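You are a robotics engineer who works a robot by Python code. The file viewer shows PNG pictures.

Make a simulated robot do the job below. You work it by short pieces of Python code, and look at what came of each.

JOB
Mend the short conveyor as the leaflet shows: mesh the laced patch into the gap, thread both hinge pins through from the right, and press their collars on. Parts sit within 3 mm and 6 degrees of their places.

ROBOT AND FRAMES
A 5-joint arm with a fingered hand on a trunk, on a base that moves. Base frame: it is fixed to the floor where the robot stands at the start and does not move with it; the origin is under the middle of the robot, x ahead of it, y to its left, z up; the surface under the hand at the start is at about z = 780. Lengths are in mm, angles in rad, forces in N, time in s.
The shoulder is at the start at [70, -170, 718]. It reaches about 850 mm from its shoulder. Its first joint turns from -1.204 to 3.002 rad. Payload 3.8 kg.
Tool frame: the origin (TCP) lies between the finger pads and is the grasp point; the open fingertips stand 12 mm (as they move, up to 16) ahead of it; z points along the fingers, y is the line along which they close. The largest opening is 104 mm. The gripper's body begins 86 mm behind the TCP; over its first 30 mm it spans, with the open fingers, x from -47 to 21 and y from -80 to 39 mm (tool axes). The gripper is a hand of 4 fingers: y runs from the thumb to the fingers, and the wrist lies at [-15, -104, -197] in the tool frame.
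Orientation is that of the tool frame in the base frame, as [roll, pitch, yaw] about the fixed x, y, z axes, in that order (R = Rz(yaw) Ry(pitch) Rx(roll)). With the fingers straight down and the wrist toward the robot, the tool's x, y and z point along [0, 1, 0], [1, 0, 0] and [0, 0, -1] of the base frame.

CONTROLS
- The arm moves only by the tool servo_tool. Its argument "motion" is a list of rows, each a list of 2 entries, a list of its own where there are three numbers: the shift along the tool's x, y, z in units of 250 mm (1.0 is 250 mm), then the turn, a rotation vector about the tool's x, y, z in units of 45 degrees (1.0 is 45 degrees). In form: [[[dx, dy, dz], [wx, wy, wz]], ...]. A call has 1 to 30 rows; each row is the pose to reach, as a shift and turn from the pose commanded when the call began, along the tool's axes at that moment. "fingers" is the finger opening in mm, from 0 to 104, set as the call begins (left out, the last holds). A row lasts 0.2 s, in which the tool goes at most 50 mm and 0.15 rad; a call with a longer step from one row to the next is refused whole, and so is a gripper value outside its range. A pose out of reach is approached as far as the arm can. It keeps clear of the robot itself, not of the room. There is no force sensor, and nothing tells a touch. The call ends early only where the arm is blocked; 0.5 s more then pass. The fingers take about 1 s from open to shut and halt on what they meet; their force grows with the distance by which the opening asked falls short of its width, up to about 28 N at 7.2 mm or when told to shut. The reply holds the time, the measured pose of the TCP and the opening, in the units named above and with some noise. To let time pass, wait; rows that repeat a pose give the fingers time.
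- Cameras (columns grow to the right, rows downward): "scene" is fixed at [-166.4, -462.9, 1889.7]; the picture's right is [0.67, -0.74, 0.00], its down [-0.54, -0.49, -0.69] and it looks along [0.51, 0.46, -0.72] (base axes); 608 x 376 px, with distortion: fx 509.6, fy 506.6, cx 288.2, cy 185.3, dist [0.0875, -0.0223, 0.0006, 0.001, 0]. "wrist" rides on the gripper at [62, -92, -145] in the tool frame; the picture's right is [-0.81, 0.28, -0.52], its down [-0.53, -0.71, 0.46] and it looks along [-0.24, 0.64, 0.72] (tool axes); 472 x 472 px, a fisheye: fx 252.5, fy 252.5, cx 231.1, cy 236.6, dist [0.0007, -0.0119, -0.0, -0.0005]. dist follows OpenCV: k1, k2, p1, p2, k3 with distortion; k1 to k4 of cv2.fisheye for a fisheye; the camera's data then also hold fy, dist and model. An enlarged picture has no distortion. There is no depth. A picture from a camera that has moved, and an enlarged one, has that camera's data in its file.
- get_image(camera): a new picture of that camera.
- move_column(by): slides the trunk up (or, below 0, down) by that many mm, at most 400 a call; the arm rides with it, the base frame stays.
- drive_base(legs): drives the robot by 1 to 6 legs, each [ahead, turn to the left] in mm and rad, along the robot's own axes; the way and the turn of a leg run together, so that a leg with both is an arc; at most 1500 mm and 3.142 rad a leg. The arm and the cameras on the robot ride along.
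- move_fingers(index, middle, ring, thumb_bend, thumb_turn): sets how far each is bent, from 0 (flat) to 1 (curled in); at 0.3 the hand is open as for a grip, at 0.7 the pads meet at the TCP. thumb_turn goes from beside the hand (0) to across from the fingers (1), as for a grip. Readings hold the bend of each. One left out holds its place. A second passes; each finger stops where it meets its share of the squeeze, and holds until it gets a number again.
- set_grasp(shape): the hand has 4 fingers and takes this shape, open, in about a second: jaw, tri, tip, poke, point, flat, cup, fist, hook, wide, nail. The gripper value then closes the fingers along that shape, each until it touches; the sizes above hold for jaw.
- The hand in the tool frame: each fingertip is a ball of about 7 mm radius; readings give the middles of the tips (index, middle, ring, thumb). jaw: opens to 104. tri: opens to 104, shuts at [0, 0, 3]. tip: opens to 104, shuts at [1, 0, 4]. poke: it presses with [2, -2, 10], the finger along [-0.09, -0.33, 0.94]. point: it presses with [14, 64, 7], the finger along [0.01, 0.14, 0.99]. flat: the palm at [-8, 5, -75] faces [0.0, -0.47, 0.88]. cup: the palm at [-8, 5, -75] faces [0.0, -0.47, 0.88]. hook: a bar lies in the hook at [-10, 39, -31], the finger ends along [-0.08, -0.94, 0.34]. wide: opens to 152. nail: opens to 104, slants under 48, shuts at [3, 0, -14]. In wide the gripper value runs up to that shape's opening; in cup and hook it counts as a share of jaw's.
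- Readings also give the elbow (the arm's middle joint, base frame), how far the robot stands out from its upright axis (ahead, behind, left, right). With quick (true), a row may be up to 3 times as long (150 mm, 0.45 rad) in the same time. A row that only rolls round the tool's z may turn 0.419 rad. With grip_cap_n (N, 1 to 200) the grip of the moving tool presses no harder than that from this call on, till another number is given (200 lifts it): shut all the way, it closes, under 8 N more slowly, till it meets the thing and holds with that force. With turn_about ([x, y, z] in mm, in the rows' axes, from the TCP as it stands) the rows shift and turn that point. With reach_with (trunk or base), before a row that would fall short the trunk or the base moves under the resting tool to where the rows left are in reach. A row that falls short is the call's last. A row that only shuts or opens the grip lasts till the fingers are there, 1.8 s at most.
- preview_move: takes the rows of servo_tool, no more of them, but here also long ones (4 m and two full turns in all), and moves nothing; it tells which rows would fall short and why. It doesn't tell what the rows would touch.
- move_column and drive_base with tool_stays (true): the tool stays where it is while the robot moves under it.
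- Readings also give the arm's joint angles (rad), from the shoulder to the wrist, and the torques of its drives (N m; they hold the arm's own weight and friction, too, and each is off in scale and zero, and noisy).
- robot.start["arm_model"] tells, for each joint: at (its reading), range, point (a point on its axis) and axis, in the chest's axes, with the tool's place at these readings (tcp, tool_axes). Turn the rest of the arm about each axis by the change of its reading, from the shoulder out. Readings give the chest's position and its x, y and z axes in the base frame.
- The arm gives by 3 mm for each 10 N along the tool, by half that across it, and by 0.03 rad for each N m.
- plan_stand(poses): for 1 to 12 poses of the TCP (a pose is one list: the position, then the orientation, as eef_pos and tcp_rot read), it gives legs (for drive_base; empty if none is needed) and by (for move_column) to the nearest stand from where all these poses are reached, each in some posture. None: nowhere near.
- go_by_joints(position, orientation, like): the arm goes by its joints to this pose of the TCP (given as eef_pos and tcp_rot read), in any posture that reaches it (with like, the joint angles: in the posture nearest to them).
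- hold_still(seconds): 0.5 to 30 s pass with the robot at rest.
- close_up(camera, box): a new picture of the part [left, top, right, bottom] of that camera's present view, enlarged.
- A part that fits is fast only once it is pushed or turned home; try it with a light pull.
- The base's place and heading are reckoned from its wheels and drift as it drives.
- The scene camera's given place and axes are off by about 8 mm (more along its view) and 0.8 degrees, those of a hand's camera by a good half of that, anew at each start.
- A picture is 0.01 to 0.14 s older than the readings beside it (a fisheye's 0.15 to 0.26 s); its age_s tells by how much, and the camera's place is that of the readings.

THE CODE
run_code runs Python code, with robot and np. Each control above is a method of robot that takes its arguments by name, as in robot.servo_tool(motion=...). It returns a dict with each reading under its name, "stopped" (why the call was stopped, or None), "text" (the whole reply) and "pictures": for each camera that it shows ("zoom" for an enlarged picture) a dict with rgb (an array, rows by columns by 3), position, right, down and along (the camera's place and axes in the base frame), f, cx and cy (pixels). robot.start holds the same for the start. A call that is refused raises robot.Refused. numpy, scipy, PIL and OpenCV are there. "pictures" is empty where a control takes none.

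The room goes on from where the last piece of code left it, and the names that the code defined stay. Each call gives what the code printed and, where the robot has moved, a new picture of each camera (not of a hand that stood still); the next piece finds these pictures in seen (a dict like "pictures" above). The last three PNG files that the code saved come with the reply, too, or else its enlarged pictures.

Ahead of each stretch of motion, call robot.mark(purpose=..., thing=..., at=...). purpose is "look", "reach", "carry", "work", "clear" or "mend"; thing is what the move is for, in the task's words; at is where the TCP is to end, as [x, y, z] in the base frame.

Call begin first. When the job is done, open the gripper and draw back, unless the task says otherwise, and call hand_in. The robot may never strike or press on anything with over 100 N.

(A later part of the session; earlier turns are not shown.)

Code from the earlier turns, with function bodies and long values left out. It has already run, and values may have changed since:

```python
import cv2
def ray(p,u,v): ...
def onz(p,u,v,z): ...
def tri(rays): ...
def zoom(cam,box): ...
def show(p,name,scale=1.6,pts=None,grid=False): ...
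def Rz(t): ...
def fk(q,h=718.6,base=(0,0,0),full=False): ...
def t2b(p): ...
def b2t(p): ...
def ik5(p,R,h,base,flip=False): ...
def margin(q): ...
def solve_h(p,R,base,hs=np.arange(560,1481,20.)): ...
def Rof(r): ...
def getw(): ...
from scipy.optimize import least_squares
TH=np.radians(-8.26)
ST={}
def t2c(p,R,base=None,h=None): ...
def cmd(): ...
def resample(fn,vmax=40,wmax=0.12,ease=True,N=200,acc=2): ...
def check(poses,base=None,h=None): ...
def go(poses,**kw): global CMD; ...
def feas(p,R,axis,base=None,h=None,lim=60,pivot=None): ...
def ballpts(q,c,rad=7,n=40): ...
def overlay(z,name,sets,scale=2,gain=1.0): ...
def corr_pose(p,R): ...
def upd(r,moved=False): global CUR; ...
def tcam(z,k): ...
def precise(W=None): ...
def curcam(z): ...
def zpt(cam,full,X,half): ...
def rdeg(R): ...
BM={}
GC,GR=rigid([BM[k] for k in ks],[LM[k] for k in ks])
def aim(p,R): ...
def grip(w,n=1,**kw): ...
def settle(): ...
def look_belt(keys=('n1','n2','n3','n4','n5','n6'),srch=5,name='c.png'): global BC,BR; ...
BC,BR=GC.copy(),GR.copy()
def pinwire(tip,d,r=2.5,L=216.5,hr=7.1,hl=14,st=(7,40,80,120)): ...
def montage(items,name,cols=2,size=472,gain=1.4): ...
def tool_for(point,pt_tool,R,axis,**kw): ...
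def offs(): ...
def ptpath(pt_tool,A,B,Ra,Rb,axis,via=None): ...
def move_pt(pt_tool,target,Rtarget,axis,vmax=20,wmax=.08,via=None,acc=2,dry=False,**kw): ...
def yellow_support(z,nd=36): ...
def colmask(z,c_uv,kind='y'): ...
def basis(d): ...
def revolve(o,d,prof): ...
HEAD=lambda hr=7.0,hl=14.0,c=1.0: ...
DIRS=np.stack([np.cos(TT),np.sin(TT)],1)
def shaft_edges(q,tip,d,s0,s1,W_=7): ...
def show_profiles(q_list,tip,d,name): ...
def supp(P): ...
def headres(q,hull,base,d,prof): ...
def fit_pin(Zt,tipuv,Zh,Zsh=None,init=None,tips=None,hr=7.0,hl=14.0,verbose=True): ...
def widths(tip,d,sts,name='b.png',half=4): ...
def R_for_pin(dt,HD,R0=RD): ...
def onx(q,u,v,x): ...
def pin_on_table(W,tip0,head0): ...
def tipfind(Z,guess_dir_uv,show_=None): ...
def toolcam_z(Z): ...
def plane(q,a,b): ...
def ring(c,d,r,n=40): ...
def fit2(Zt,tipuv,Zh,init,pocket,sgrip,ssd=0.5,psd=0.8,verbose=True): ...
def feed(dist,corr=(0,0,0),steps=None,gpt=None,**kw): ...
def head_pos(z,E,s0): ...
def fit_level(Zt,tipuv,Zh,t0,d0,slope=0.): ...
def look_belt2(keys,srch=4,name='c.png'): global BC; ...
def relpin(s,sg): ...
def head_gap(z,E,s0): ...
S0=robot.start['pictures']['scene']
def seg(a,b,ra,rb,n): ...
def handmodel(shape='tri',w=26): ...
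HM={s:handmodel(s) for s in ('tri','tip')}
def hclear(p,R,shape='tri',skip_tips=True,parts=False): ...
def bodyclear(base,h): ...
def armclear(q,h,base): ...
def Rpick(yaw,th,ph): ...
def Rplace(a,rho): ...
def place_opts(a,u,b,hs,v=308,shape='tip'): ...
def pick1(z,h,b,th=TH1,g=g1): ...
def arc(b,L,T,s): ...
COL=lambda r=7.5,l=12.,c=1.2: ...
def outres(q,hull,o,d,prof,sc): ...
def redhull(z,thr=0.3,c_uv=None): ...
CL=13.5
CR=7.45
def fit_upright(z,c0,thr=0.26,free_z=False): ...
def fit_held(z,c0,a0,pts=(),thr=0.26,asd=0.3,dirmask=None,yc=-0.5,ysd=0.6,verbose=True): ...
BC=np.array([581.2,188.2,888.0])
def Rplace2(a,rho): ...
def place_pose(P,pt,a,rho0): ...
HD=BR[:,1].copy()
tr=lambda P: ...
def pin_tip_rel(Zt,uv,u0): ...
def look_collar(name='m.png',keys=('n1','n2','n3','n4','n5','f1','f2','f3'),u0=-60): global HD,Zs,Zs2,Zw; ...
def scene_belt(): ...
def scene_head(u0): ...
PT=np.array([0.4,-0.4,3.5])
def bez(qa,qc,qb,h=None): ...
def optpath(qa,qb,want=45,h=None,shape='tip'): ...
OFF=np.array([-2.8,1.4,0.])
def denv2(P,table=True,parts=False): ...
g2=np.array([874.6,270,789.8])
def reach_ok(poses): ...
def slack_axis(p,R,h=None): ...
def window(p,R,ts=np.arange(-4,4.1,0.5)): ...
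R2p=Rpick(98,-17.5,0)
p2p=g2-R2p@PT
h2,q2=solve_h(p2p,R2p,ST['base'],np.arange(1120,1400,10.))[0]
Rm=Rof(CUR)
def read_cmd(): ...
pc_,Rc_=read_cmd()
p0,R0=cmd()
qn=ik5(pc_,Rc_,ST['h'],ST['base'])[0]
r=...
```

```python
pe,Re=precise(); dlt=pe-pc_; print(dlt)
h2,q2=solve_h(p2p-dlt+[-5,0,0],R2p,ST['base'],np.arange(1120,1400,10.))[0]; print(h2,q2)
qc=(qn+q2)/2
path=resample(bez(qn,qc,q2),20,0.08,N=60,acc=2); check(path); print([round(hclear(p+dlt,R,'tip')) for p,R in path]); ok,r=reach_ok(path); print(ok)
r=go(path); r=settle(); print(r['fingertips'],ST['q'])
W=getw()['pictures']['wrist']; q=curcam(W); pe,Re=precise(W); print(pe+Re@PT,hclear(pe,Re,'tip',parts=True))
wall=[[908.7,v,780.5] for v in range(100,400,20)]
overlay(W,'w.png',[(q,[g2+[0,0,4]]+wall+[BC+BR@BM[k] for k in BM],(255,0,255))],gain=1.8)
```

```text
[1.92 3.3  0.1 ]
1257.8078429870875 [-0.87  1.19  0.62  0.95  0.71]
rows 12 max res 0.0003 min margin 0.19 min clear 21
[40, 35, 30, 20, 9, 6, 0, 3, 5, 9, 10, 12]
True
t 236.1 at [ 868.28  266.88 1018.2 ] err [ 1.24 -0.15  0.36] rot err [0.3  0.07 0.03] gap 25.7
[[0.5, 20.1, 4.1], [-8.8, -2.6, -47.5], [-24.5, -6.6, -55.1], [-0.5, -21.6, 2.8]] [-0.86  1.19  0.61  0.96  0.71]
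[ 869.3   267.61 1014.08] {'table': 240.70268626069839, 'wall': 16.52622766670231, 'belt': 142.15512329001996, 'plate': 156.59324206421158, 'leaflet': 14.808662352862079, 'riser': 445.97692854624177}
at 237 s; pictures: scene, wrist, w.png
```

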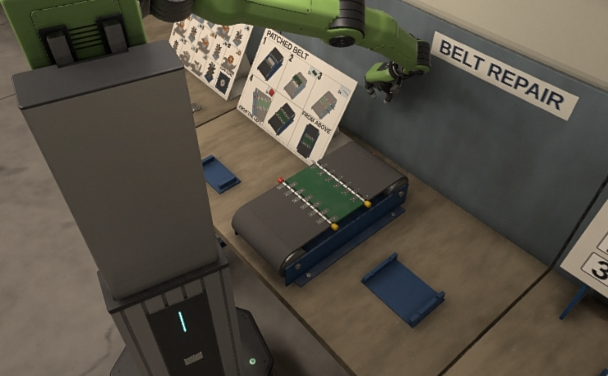

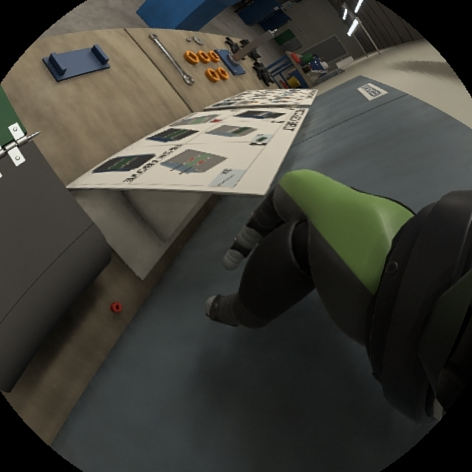

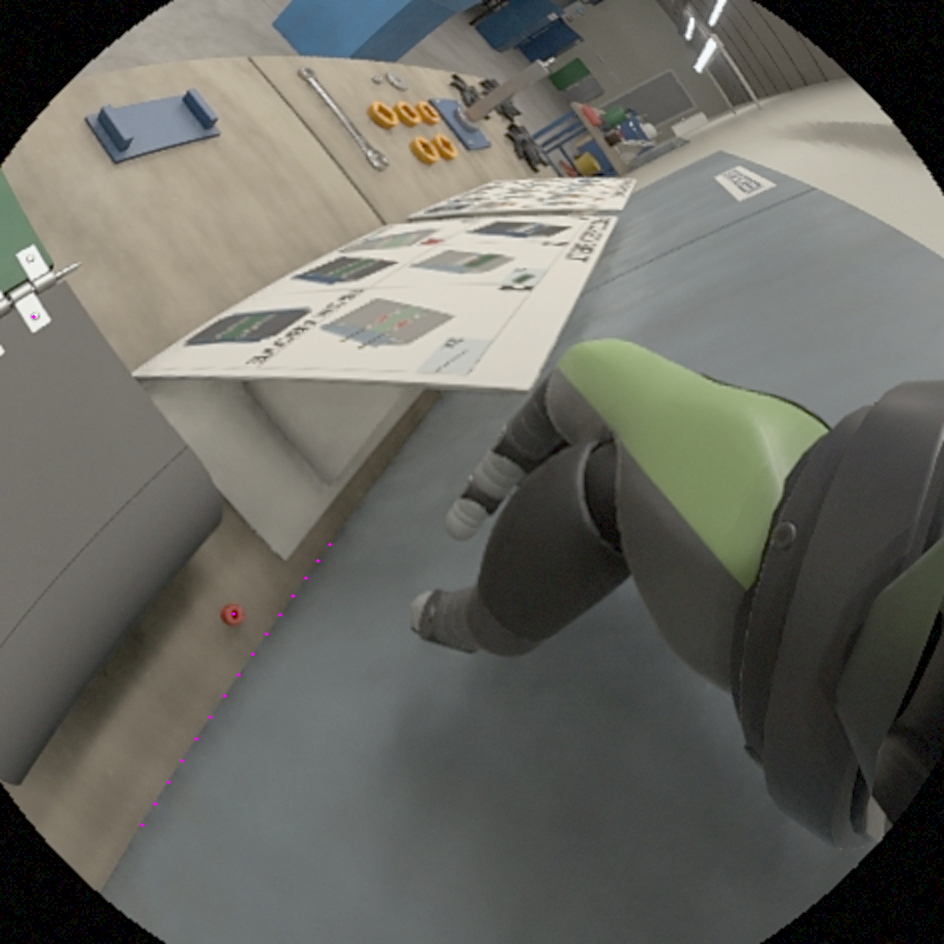

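```python
Sn=robot.get_image(camera='scene')['pictures']['scene']
def shift(a,b,box):
    l,t,r_,b_=box; A=cv2.cvtColor(a['rgb'][t:b_,l:r_],cv2.COLOR_RGB2GRAY).astype(np.float32); B=cv2.cvtColor(b['rgb'][t:b_,l:r_],cv2.COLOR_RGB2GRAY).astype(np.float32)
    M=np.eye(2,3,dtype=np.float32); _,M=cv2.findTransformECC(A,B,M,cv2.MOTION_TRANSLATION); return M[:,2]
print('leaflet shift px',shift(S0,Sn,(300,60,360,160)) ,shift(S0,Sn,(245,30,300,120)))
zk=zoom('scene',[345,72,371,92]); zw=zoom('wrist',[250,178,280,208]); zc=zoom('wrist',[100,291,132,323]); zr=zoom('wrist',[0,230,170,400])
montage([(zw,[]),(zc,[])],'m.png',gain=1.8); show(zk,'k.png',1); show(zr,'r.png',2)
x=fit_upright(zc,g2); x2=fit_upright(zc,g2,free_z=True)
```

```text
leaflet shift px [0.01 0.01] [ 0.02 -0.01]
top centre [876.74 270.31 794.22] used 48 rms 0.08707187767822896
top centre [876.26 269.74 796.05] used 48 rms 0.07208481524080872
at 237 s; pictures: m.png, k.png, r.png
```

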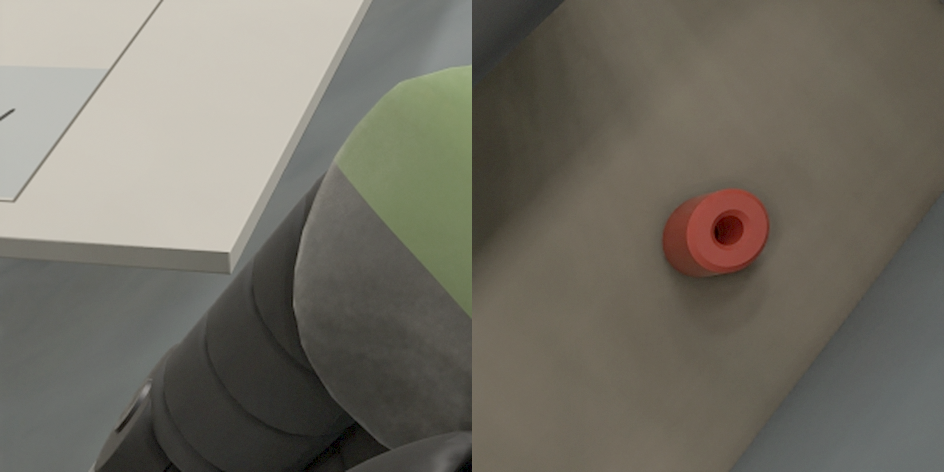

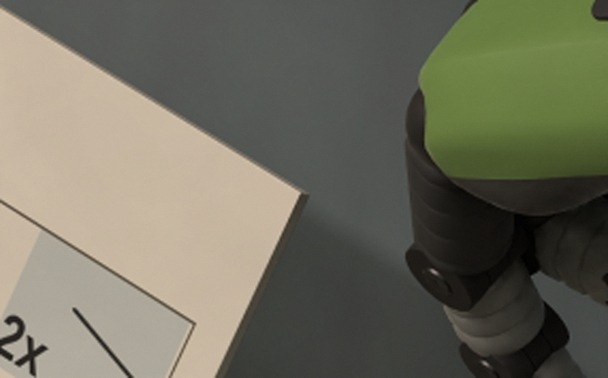

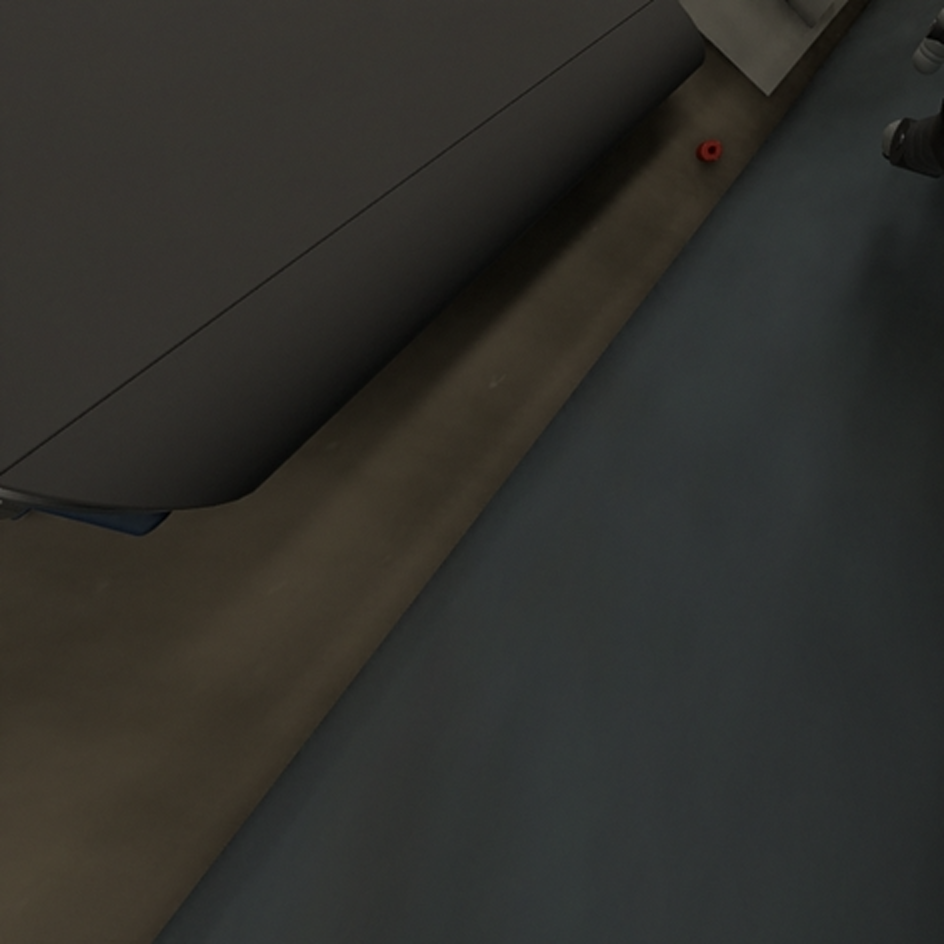

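```python
X,e=tri([ray(curcam(zw),232,252),ray(tcam(zk,'s'),301,193)]); print('board corner',X,e)
X,e=tri([ray(curcam(zw),133,405),ray(tcam(zk,'s'),435,278)]); pe,Re=precise(); print('PIP hub (tool)',Re.T@(X-pe),e)
qr=curcam(zr)
for uv in ((130,246),(250,128),(345,35)):
    o,d=ray(qr,*uv); n2=np.array([d[2],-d[0]]); n2/=np.linalg.norm(n2); print('roller tangent distance from model axis',abs((np.array([768,840])+OFF[[0,2]]-o[[0,2]])@n2))
print('wall foot',onz(qr,80,470,780.5),onz(qr,260,230,780.5),onz(qr,400,50,780.5))
C_,r_=HM['tip']; Zs=zoom('scene',[350,45,450,110]); qs=tcam(Zs,'s')
P=[]
for c,rr in zip(pe+C_@Re.T,r_): P+=ballpts(qs,c,rr,24)
overlay(Zs,'s.png',[(qs,np.array(P),(255,0,255))],scale=1.8,gain=1.4)
```

```text
board corner [ 843.35  332.16 1047.99] [0.16275230753637984, 0.16275230753636255]
PIP hub (tool) [ 13.4   31.9  -37.47] [0.10748562546306133, 0.10748562546332488]
roller tangent distance from model axis 54.895788016809796
roller tangent distance from model axis 53.69331632790637
roller tangent distance from model axis 52.201270768579526
wall foot [909.51 -17.33 780.5 ] [908.52 101.02 780.5 ] [914.3  356.38 780.5 ]
at 237 s; pictures: s.png
```

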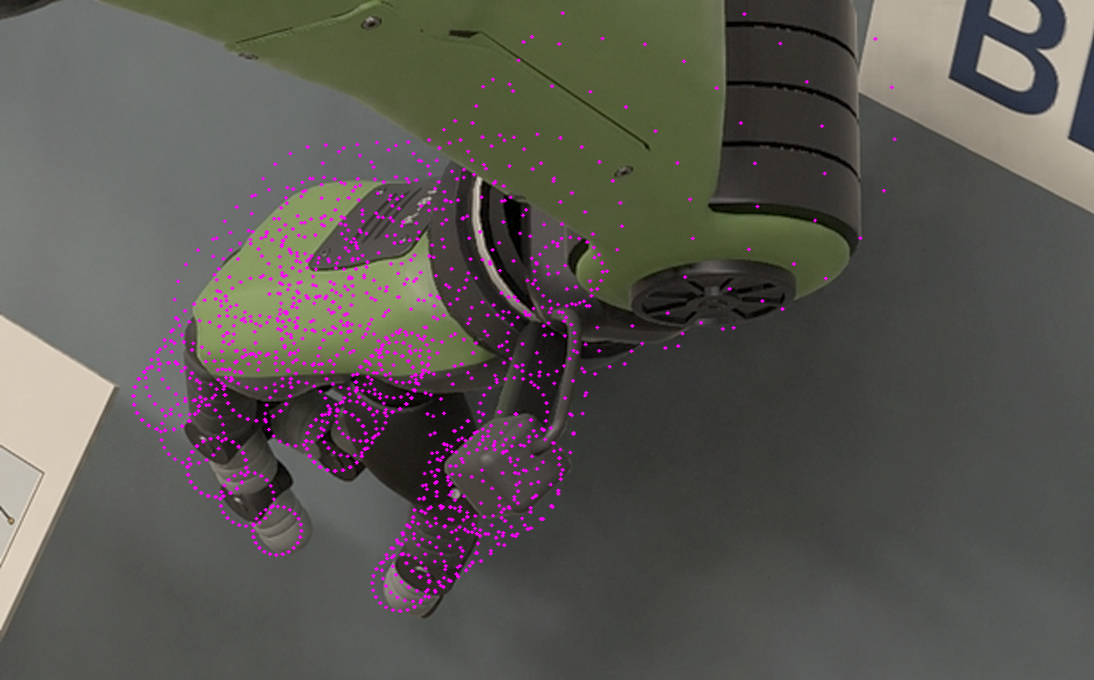

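```python
OFF=np.array([-1.2,1.4,0.]); g2=np.array([876.7,270.3,789.8])
pe,Re=precise(); dz=(g2[2]+30)-(pe+Re@PT)[2]; print(dz,hclear(pe+[0,0,dz],Re,'tip',parts=True))
assert hclear(pe+[0,0,dz],Re,'tip')>10
r=robot.move_column(by=float(dz)); upd(r); print(ST['h'],r['stopped']); r=settle()
W=getw()['pictures']['wrist']; q=curcam(W); pe,Re=precise(W); print(pe+Re@PT,hclear(pe,Re,'tip',parts=True))
zc=zpt('wrist',W,g2,18); x=fit_upright(zc,g2,free_z=True); x=fit_upright(zc,g2)
Zs=zoom('scene',[335,105,435,170]); show(Zs,'s.png',1.6); show(W,'w.png',2)
```

```text
-194.27844965513725 {'table': 46.42423660556112, 'wall': 18.12622766670222, 'belt': 19.583825362548303, 'plate': 21.076974701810897, 'leaflet': 50.98173686438096, 'riser': 374.1401772065093}
1287.4 None
[867.04 266.92 820.42] {'table': 47.10859089279302, 'wall': 20.389339232005568, 'belt': 17.941629932457353, 'plate': 19.116004354866778, 'leaflet': 51.80282907717008, 'riser': 372.28419627814867}
top centre [874.68 269.38 794.68] used 41 rms 0.05317336272157493
top centre [874.95 269.7  794.21] used 42 rms 0.06074350957714368
at 240 s; pictures: scene, wrist, s.png, w.png
```

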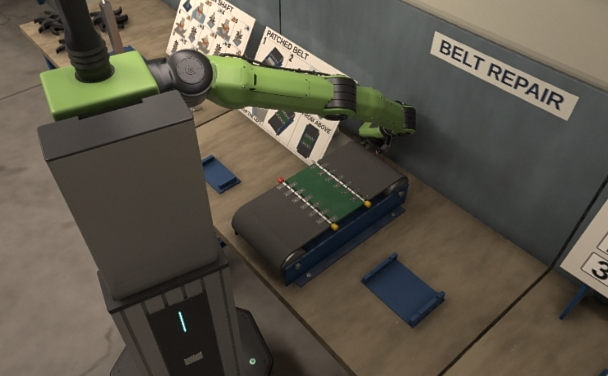

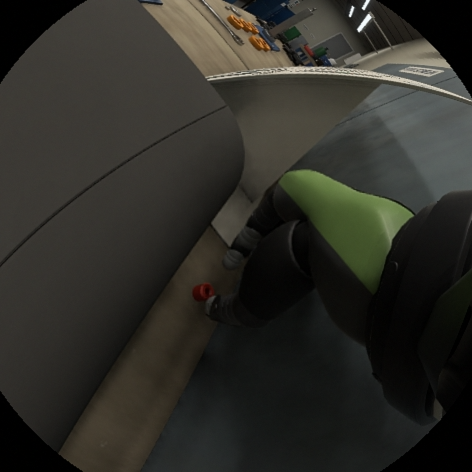

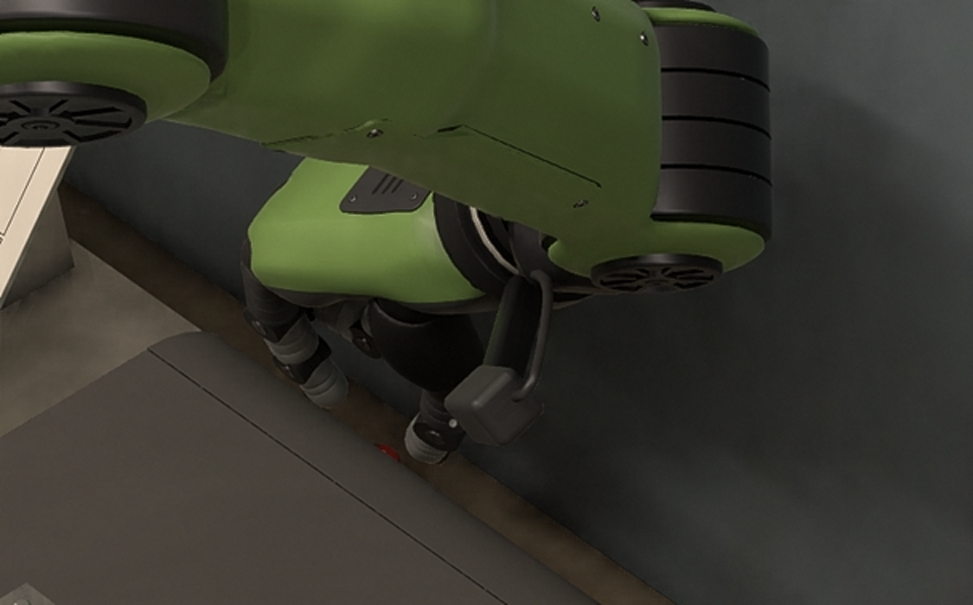

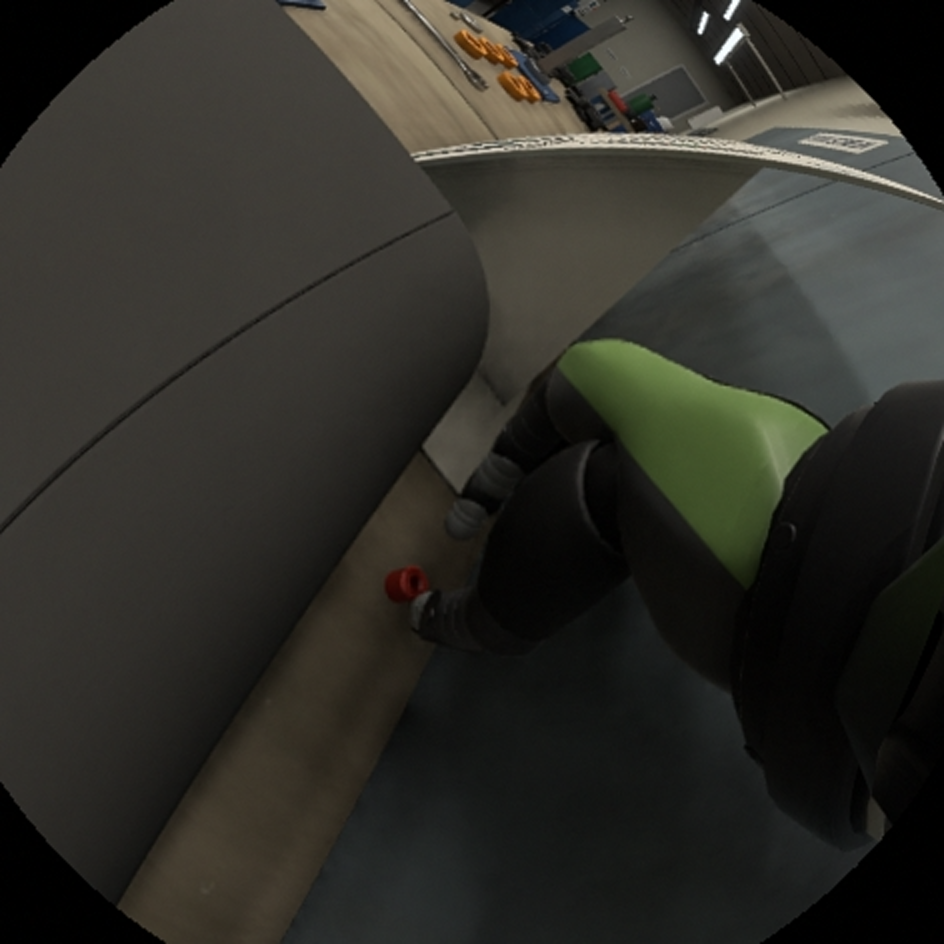

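```python
OFF=np.array([-2.8,0.8,0.]); g2=np.array([874.9,269.6,789.8])
pc_,Rc_=read_cmd(); print(pc_-cmd()[0]); CMD=list(t2c(pc_,Rc_))
pe,Re,p0,R0=offs(); A=p0+R0@PT; dl=g2-(pe+Re@PT); dl[2]=0; m=slack_axis(p0,R0); print(m,dl)
for dz in (10,5,0,-5,-10):
    f=feas(A+dl+[0,0,dz]-R0@PT,R0,m,pivot=A+dl+[0,0,dz]); Rt=f[1]@R0.T@Re
    print(dz,round(np.degrees(f[2]),2),np.round(Rt.T@[0,0,1.],3),{k:round(v,1) for k,v in hclear(g2-Rt@PT,Rt,'tip',parts=True).items()},round(armclear(f[3],ST['h']-30-dz,ST['base'])))
```

```text
[ 0.55 -0.36  0.5 ]
[ 0.83 -0.5  -0.24] [7.86 2.68 0.  ]
10 0.58 [-0.3   0.01 -0.95] {'table': 16.3, 'wall': 11.1, 'belt': 11.6, 'plate': 16.4, 'leaflet': 27.6, 'riser': 375.2} 19
5 2.91 [-0.33  0.04 -0.94] {'table': 15.3, 'wall': 11.9, 'belt': 5.4, 'plate': 15.7, 'leaflet': 28.5, 'riser': 374.9} 24
0 5.48 [-0.35  0.07 -0.93] {'table': 14.1, 'wall': 12.8, 'belt': -1.5, 'plate': 15.1, 'leaflet': 29.6, 'riser': 374.4} 30
-5 8.54 [-0.38  0.12 -0.92] {'table': 12.7, 'wall': 13.9, 'belt': -9.9, 'plate': 14.7, 'leaflet': 30.8, 'riser': 373.8} 36
-10 13.92 [-0.42  0.19 -0.89] {'table': 10.1, 'wall': 16.1, 'belt': -24.7, 'plate': 14.8, 'leaflet': 33.2, 'riser': 372.7} 29
at 240 s; pictures: scene, wrist
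```

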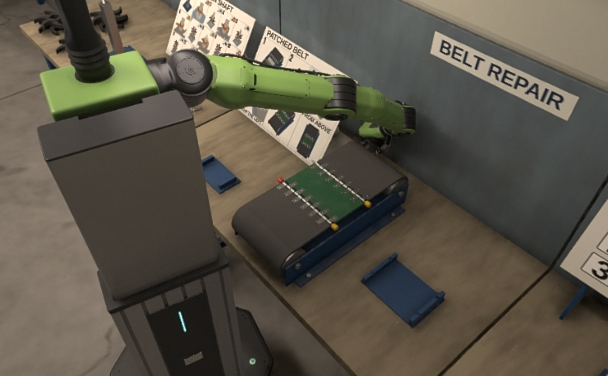

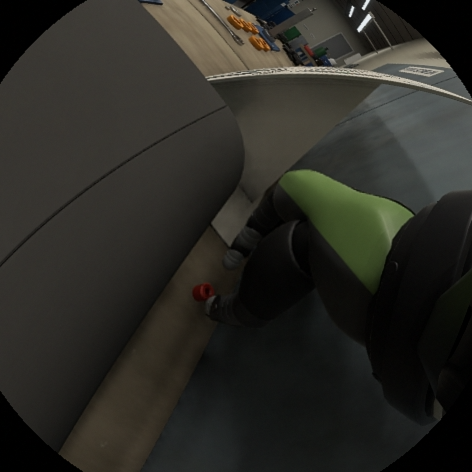

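```python
path=[]
for s_ in (0.5,1.):
    P=A+(dl+[0,0,10.5])*s_; f=feas(P-R0@PT,R0,m,pivot=P); path.append(f[:2])
assert reach_ok(path)[0]
r=go(path); r=settle()
W=getw()['pictures']['wrist']; pe,Re=precise(W); zc=zpt('wrist',W,g2,18); x=fit_upright(zc,g2,free_z=True); x=fit_upright(zc,g2)
dl=x-[0,0,4.2]-(pe+Re@PT); print('collar - pinch',dl,'in tool',Re.T@(dl*[1,1,0]),hclear(pe+[0,0,dl[2]],Re,'tip',parts=True))
```

```text
t 240.6 at [875.66 269.86 834.4 ] err [0.22 0.61 0.55] rot err [0.04 0.25 0.2 ] gap 25.7
top centre [875.37 269.29 795.53] used 48 rms 0.04013875007438905
top centre [875.89 269.92 794.52] used 48 rms 0.06674774970666486
collar - pinch [ -0.41  -0.33 -41.2 ] in tool [ 0.43 -0.27 -0.14] {'table': 16.87844023174323, 'wall': 9.862249976179896, 'belt': 12.399705365479939, 'plate': 17.51038516694397, 'leaflet': 27.314681767002845, 'riser': 376.139674391159}
at 241 s; pictures: scene, wrist, 1661_zoom.png
```

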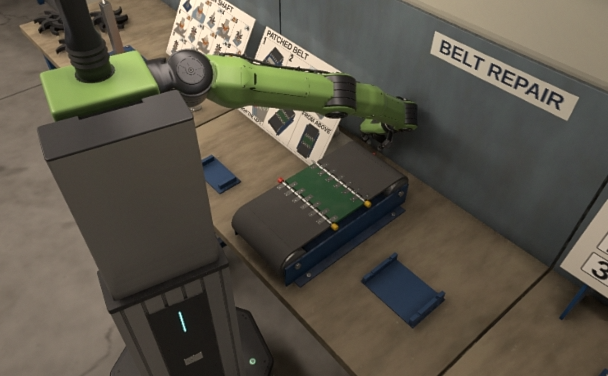

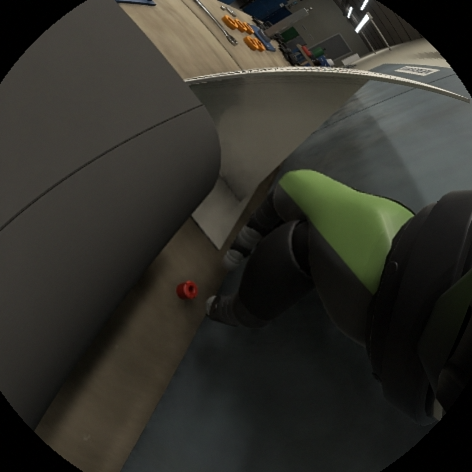

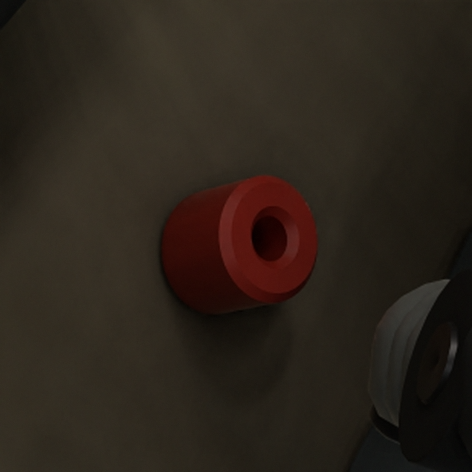

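```python
r=robot.move_column(by=-40.6); upd(r); print(ST['h'],r['stopped']); r=settle(); print(r['fingertips'])
W=getw()['pictures']['wrist']; pe,Re=precise(W); zc=zpt('wrist',W,g2,18); z2=zoom('wrist',[185,235,265,315])
x=fit_upright(zc,g2,free_z=True); print('collar at pinch height, tool',Re.T@(x-[0,0,4.2]-pe))
x=fit_upright(zc,g2); print('collar at pinch height, tool',Re.T@(x-[0,0,4.2]-pe))
montage([(zc,[(curcam(zc),revolve(x,np.array([0,0,1.]),COL(CR,CL)),(0,255,0))]),(z2,[])],'m.png',gain=1.9)
```

```text
1247.4 None
[[0.5, 20.1, 4.1], [-8.8, -2.6, -47.5], [-24.5, -6.6, -55.1], [-0.5, -21.6, 2.8]]
top centre [874.02 268.59 796.01] used 48 rms 0.0775799233996635
collar at pinch height, tool [ 1.83 -2.03  2.38]
top centre [874.82 269.55 794.83] used 48 rms 0.11126039718716631
collar at pinch height, tool [ 1.3 -1.2  3.8]
at 243 s; pictures: scene, wrist, m.png
```

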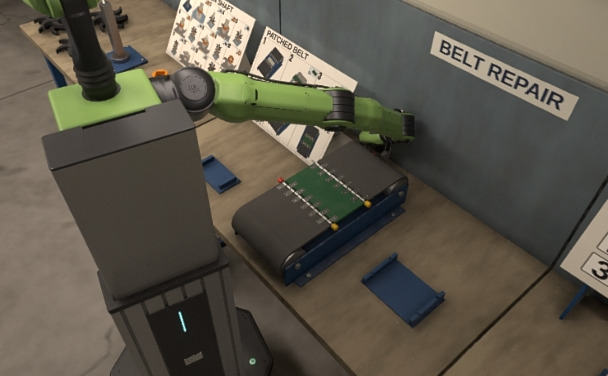

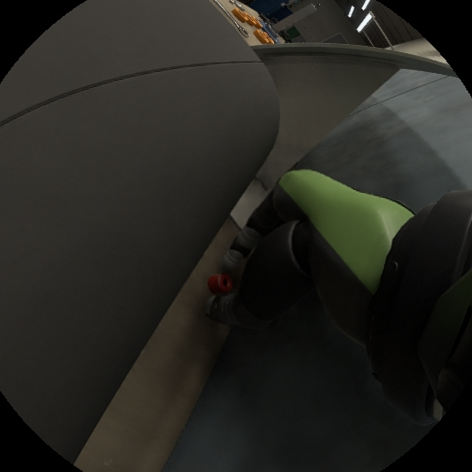

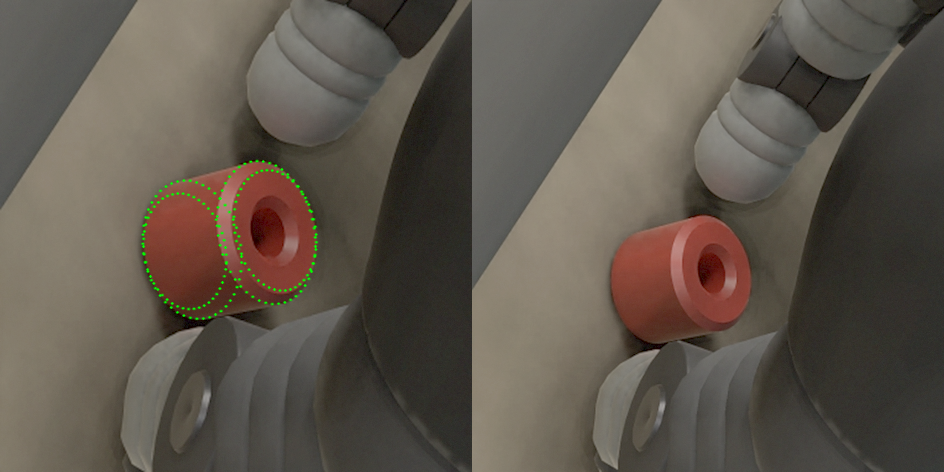

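```python
a_up=Re.T@[0,0,1.]; c_top=Re.T@(x-pe)
r=grip(0,grip_cap_n=6); r=settle(); print(r['fingertips'],r['finger_gap'])
zc=zoom('wrist',[206,266,234,294]); CG=fit_held(zc,c_top,a_up,yc=-0.8); print(c_top,a_up)
overlay(zc,'a.png',[(toolcam_z(zc),revolve(*CG,COL(CR,CL)+[(0,3.6),(-1,2.6)]),(0,255,0))],gain=1.8)
```

```text
t 244.2 gap 10.3 tip [[1.5, 11.3, 3.4], [-8.0, -3.4, -53.5], [-25.7, -6.8, -61.8], [0.3, -11.8, 3.6]] [0.65, 0.97, 0.99, 0.66, 1.0] None
[[1.5, 11.3, 3.4], [-8.0, -3.0, -55.8], [-25.7, -5.8, -63.6], [0.3, -11.8, 3.6]] 10.1
top [ 0.41 -0.39 -1.65] axis [-0.31  0.07 -0.95] turned deg 3.5 cost 3.2 sd [0.38 0.49 0.69] [3.96 3.39]
[ 0.03 -1.17 -0.21] [-0.3   0.01 -0.95]
at 245 s; pictures: scene, wrist, a.png
```

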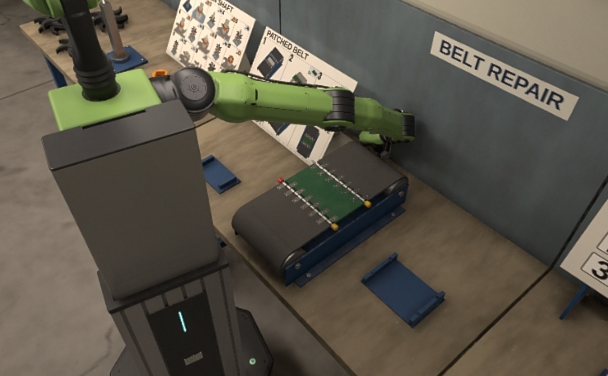

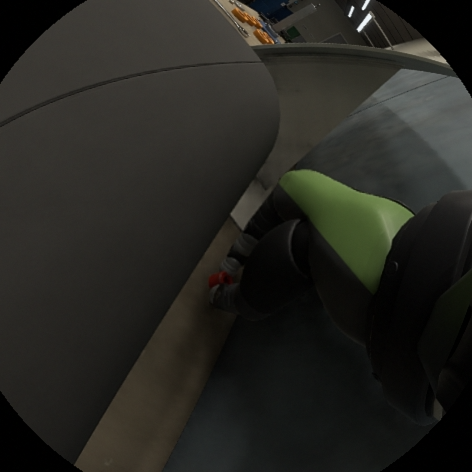

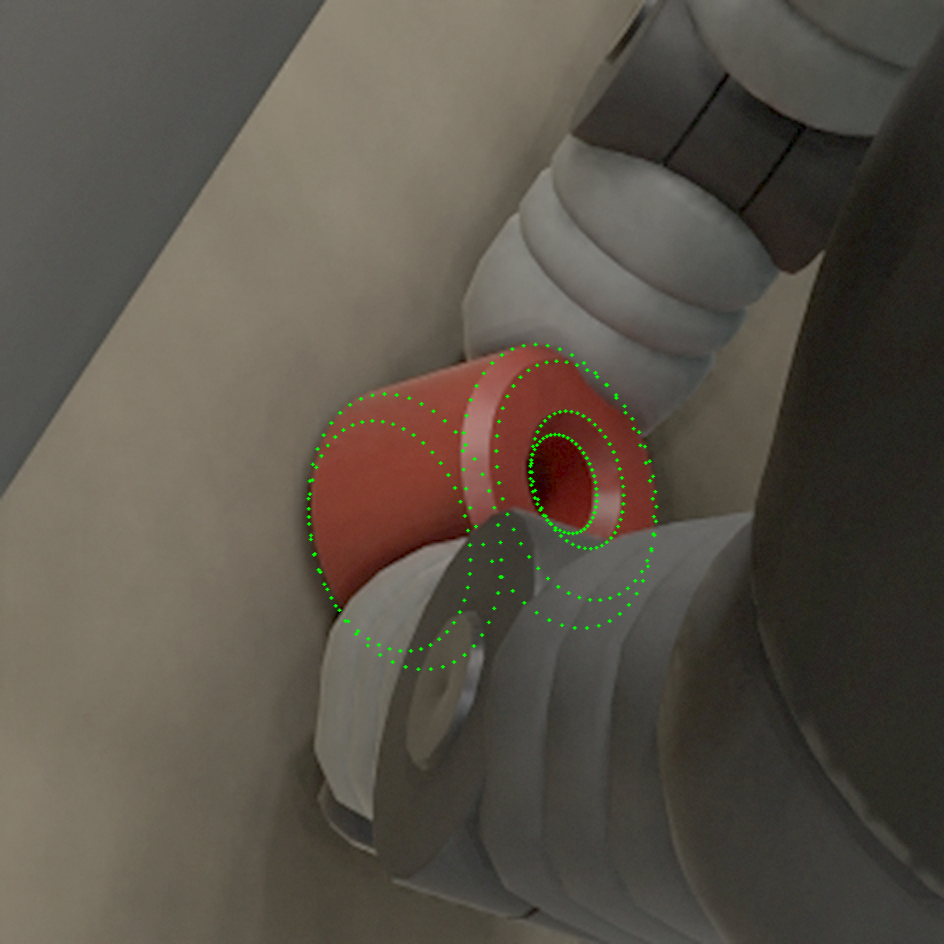

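```python
robot.mark(purpose='carry',thing='second collar',at=[float(v) for v in t2b([641,325,888])])
r=robot.move_column(by=235); upd(r); print(ST['h'],r['stopped'],r['fingertips'],r['finger_gap'])
zc=zoom('wrist',[206,266,234,294]); CG=fit_held(zc,*CG,yc=-0.8,asd=0.08); LEAD=CG[0]-CG[1]*CL
overlay(zc,'a.png',[(toolcam_z(zc),revolve(*CG,COL(CR,CL)+[(0,3.6),(-1,2.6)]),(0,255,0))],gain=1.8)
C_,r_=HM['tip']; C_=C_.copy(); k=np.arange(10); C_[k,1]-=np.array([0,4,8,12,12,10,8,8,6,5]); HM['tip']=(C_,r_)
pc_,Rc_=read_cmd(); print(pc_-cmd()[0]); CMD=list(t2c(pc_,Rc_))
tipF=BC+BR@[60,117.0,-0.6]; print(tipF)
o=place_opts(CG[1],641,ST['base'],[ST['h']],v=325); print(np.round(o,2)); print(np.round(place_opts(CG[1],641,ST['base'],[ST['h']],v=297),2))
f=place_pose(tipF+HD*17,LEAD,CG[1],o[0,1]); qP=f[3]; print(qP,hclear(f[0],f[1],'tip',parts=True))
qa=ik5(pc_,Rc_,ST['h'],ST['base'])[0]
qc=optpath(qa,qP,want=40); print(qc)
path=resample(bez(qa,qc,qP),28,0.12,N=150,acc=2); check(path)
print([tuple(np.round(p).astype(int).tolist())+(round(hclear(p,R,'tip')),) for p,R in path]); print(len(path),reach_ok(path[:30])[1]['text'].split('\n')[0])
```

```text
1482.4 None [[1.5, 11.3, 3.4], [-8.2, -1.8, -59.4], [-24.8, -3.9, -66.5], [0.3, -11.8, 3.6]] 10.1
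top [-0.17  0.67 -0.14] axis [-0.32  0.08 -0.94] turned deg 1.3 cost 4.6 sd [0.4  0.67 1.02] [2.93 2.53]
[ 0.51  1.02 -0.53]
[641.49 304.07 887.98]
[[1482.4    94.83    0.35   48.28   -0.05    0.47    1.02   -1.66   -0.74]]
[[1482.4    91.77    0.36   26.39   -0.14    0.49    1.09   -1.64   -0.68]]
[-0.03  0.47  1.   -1.66 -0.74] {'table': 67.11790624759544, 'wall': 242.48180603954745, 'belt': 34.944851024457044, 'plate': 26.558486210697545, 'leaflet': 60.875187124396575, 'riser': 126.32771898858246}
[-0.58  0.86 -0.44  3.69 -2.07]
rows 38 max res 0.0357 min margin 0.13 min clear -25
[(875, 272, 1031, 11), (870, 271, 1034, 18), (861, 269, 1040, 20), (852, 267, 1046, 23), (843, 265, 1052, 26), (834, 263, 1059, 30), (825, 262, 1065, 34), (815, 261, 1072, 40), (806, 259, 1078, 46), (798, 259, 1082, 53), (790, 258, 1086, 61), (783, 259, 1087, 71), (777, 260, 1084, 82), (773, 264, 1075, 91), (773, 271, 1058, 82), (778, 280, 1033, 64), (785, 289, 1008, 43), (792, 298, 983, 24), (799, 306, 957, 13), (806, 313, 932, 6), (813, 319, 905, -5), (818, 324, 880, -13), (820, 327, 858, -15), (820, 328, 839, -15), (818, 329, 823, -18), (813, 329, 811, -20), (806, 328, 802, -22), (796, 326, 796, -22), (784, 325, 794, -20), (771, 324, 795, -15), (755, 323, 799, -16), (738, 323, 807, -15), (719, 323, 819, -13), (699, 325, 834, 0), (678, 327, 852, 15), (658, 331, 871, 21), (647, 333, 883, 24), (642, 334, 889, 27)]
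38 every row is in reach
at 248 s; pictures: scene, wrist, a.png
```

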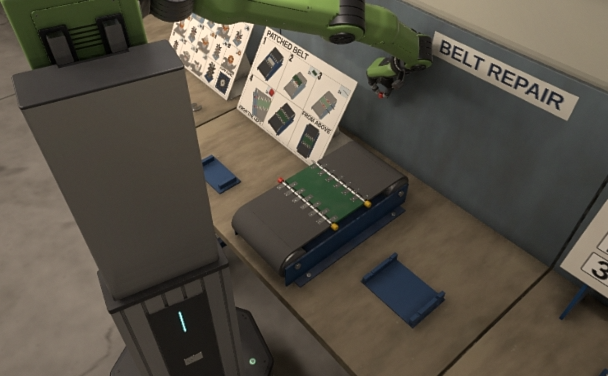

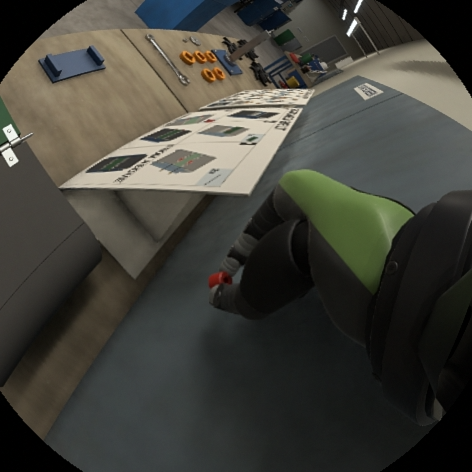

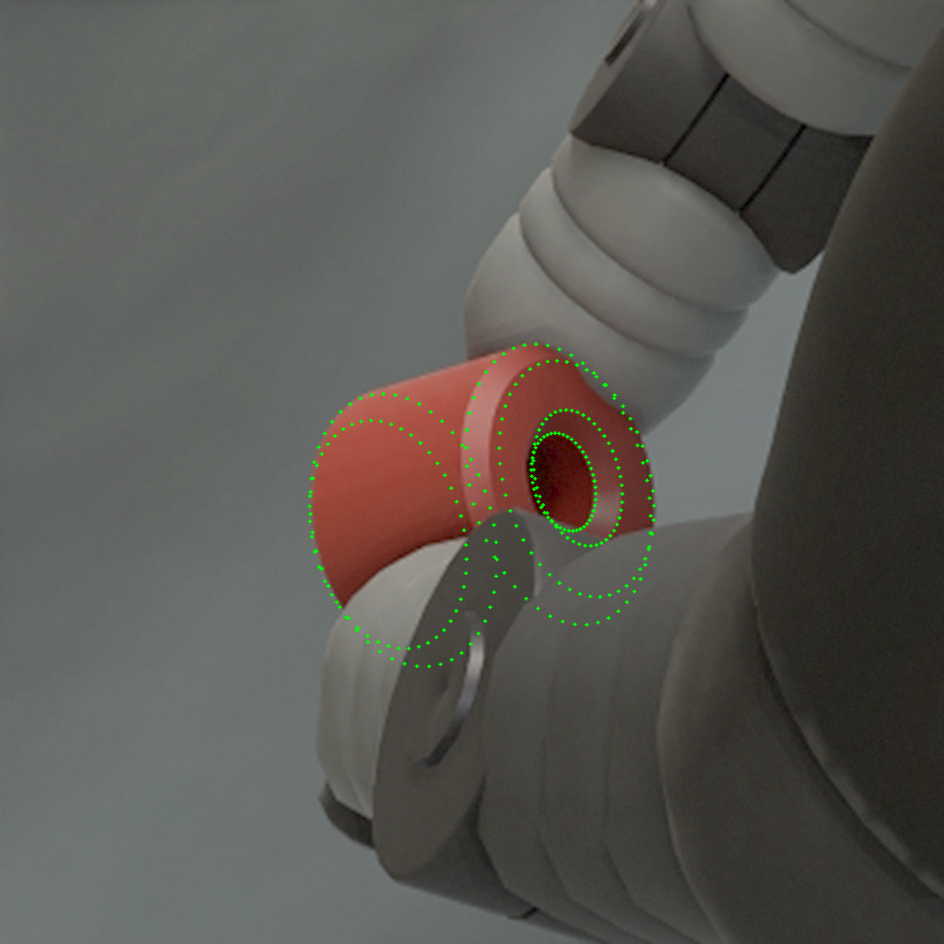

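```python
dm=(DIRS[:,1]<0.3)&~((DIRS[:,0]>0.3)&(DIRS[:,1]<-0.3))
RP2=[(245,225,0,6.25),(230.5,225,-1.2,7.45),(310.5,247.5,0,3.6),(282.5,204.5,0,3.6)]
CG=fit_held(zc,CG[0],a_up,pts=RP2,yc=-0.3,asd=0.06,dirmask=dm); LEAD=CG[0]-CG[1]*CL
overlay(zc,'a.png',[(toolcam_z(zc),revolve(*CG,COL(CR,CL)+[(0,3.6),(-1,2.6)]),(0,255,0))],gain=1.8)
f=place_pose(tipF+HD*17,LEAD,CG[1],94); qP=f[3]
def bez3(qa,c1,c2,qb): return lambda s:fk((1-s)**3*qa+3*s*(1-s)**2*c1+3*s*s*(1-s)*c2+s**3*qb,ST['h'],ST['base'])
def optpath3(qa,qb,c1,c2,want=40):
    h=ST['h']; S=np.linspace(0,1,25); ca=hclear(*fk(qa,h,ST['base']),'tip'); cb=hclear(*fk(qb,h,ST['base']),'tip')
    need=np.minimum(want,np.minimum(ca+S*130,cb+(1-S)*130)); Bz=np.stack([(1-S)**3,3*S*(1-S)**2,3*S*S*(1-S),S**3],1)
    def f(x):
        Q=Bz@np.array([qa,x[:5],x[5:],qb]); P=[fk(q,h,ST['base']) for q in Q]
        c=np.array([hclear(p,R,'tip') for p,R in P])
        o=[np.diff([p for p,R in P],axis=0).ravel()*0.25,np.diff(Q,axis=0).ravel()*30,np.maximum(need-c,0)*1.5,[200*max(0.15-margin(q),0) for q in Q],np.maximum(Q[:,1]-1.24,0)*300]
        return np.concatenate(o)
    s=least_squares(f,np.concatenate([c1,c2]),diff_step=1e-3,max_nfev=40); return s.x[:5],s.x[5:]
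c1,c2=optpath3(qa,qP,np.array([-1.0,1.0,1.5,0.6,0.2]),np.array([-0.5,0.5,1.8,-0.9,-0.5])); print(c1,c2)
path=resample(bez3(qa,c1,c2,qP),28,0.125,N=150,acc=2); check(path)
print([tuple(np.round(p).astype(int).tolist())+(round(hclear(p,R,'tip')),) for p,R in path]); print(len(path),reach_ok(path[:30])[1]['text'].split('\n')[0])
```

```text
top [-0.14  0.76  0.15] axis [-0.3   0.04 -0.95] turned deg 2.1 cost 2.8 sd [0.31 0.58 0.87] [1.26 0.71]
[-1.27  1.34  1.02  1.55  0.1 ] [-0.78  0.51  2.37 -1.23 -0.24]
rows 25 max res 0.0004 min margin 0.15 min clear 15
[(873, 274, 1030, 14), (859, 279, 1028, 20), (834, 286, 1021, 20), (809, 293, 1011, 23), (786, 300, 997, 31), (764, 307, 981, 38), (744, 316, 964, 41), (726, 326, 946, 40), (709, 339, 928, 40), (696, 354, 909, 40), (689, 365, 895, 42), (687, 373, 887, 42), (686, 376, 881, 43), (685, 375, 877, 41), (684, 373, 874, 40), (681, 368, 872, 40), (678, 363, 871, 42), (673, 358, 871, 43), (667, 354, 871, 41), (661, 350, 873, 41), (655, 346, 875, 39), (650, 343, 879, 34), (645, 339, 883, 30), (643, 336, 887, 27), (642, 335, 889, 26)]
25 every row is in reach
at 248 s; pictures: scene, wrist, a.png
```

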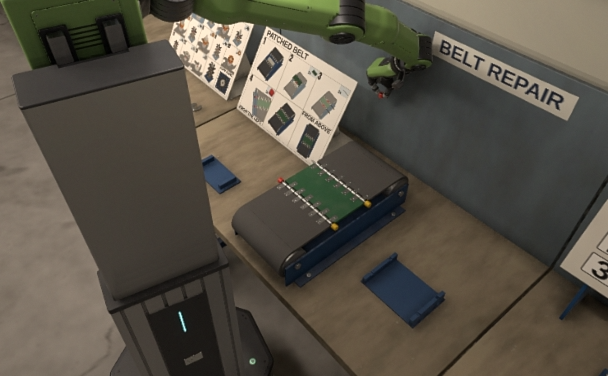

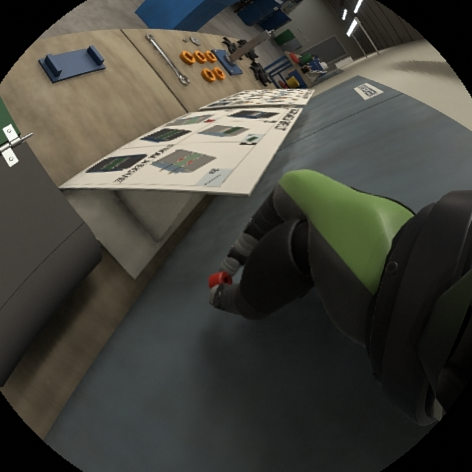

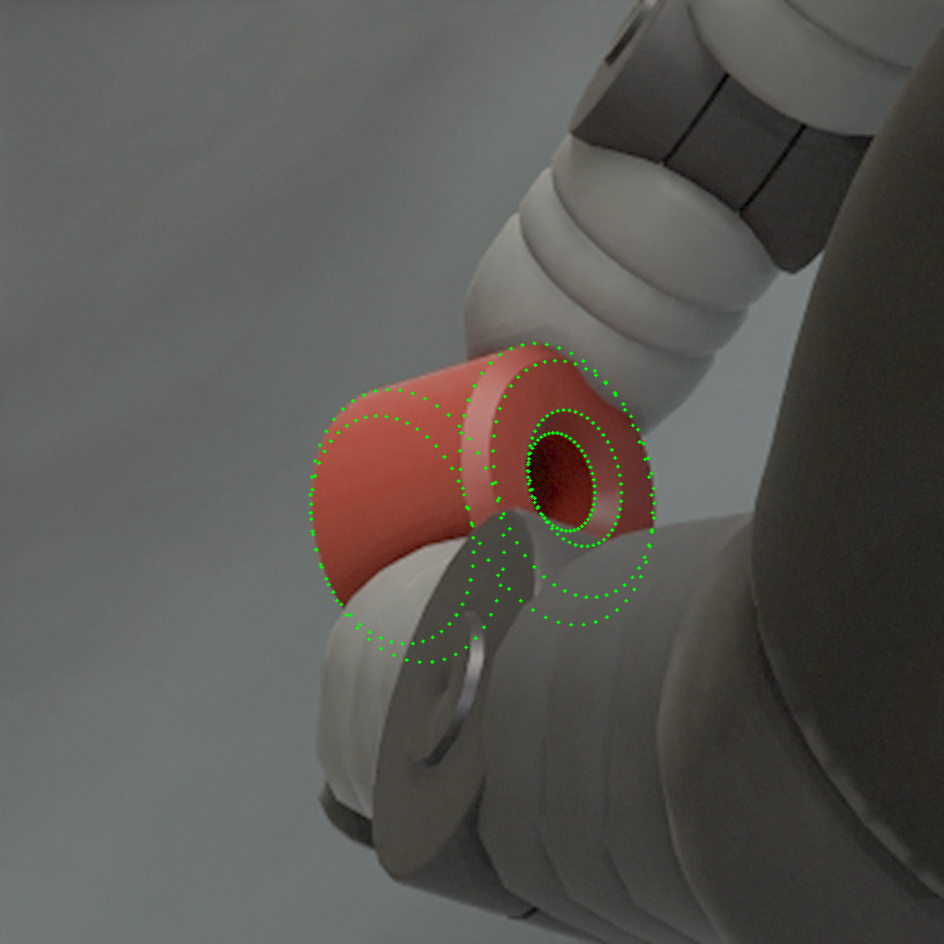

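```python
path=resample(bez3(qa,c1,c2,qP),22,0.125,N=150,acc=2); check(path); ok,r=reach_ok(path); cl=[round(hclear(p,R,'tip')) for p,R in path]; print(len(path),ok,cl)
assert ok and len(path)<=30 and min(cl)>=12
robot.mark(purpose='carry',thing='second collar',at=[float(v) for v in t2b(path[-1][0])])
r=go(path); r=settle(); print(r['fingertips'],r['finger_gap'])
ob,W=look_belt(keys=('n1','n2','n3','f1','f2','f3','f4'),srch=6); HD=BR[:,1].copy(); print(BC,rdeg(BR))
tipF=BC+BR@[60,117.0,-0.6]
zc=zoom('wrist',[206,266,234,294]); Zt=zpt('wrist',W,tipF,14)
Sf=robot.get_image(camera='scene')['pictures']['scene']; Zs=zpt('scene',Sf,GC+GR@[60,127,0],13)
montage([(Zt,[]),(zc,[(toolcam_z(zc),revolve(*CG,COL(CR,CL)+[(0,3.6)]),(0,255,0))])],'m.png',gain=1.7); show(Zs,'s.png',1.6)
```

```text
rows 27 max res 0.0004 min margin 0.15 min clear 15
27 True [14, 20, 20, 18, 28, 32, 37, 41, 40, 39, 40, 40, 42, 42, 43, 42, 40, 40, 42, 43, 41, 41, 39, 34, 30, 27, 26]
t 253.8 at [643.52 333.74 888.1 ] err [ 1.74 -0.91 -0.73] rot err [-0.02  0.11  0.39] gap 10.0
[[1.5, 11.3, 3.4], [-8.2, -1.8, -59.4], [-24.8, -3.9, -66.5], [0.4, -12.4, 2.8]] 10.0
pnp res [0.06 0.07 0.02 0.02 0.06 0.08 0.12]
[580.39 188.84 887.94] [-0.02 -0.01 -0.43]
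at 254 s; pictures: scene, wrist, c.png, m.png, s.png
```

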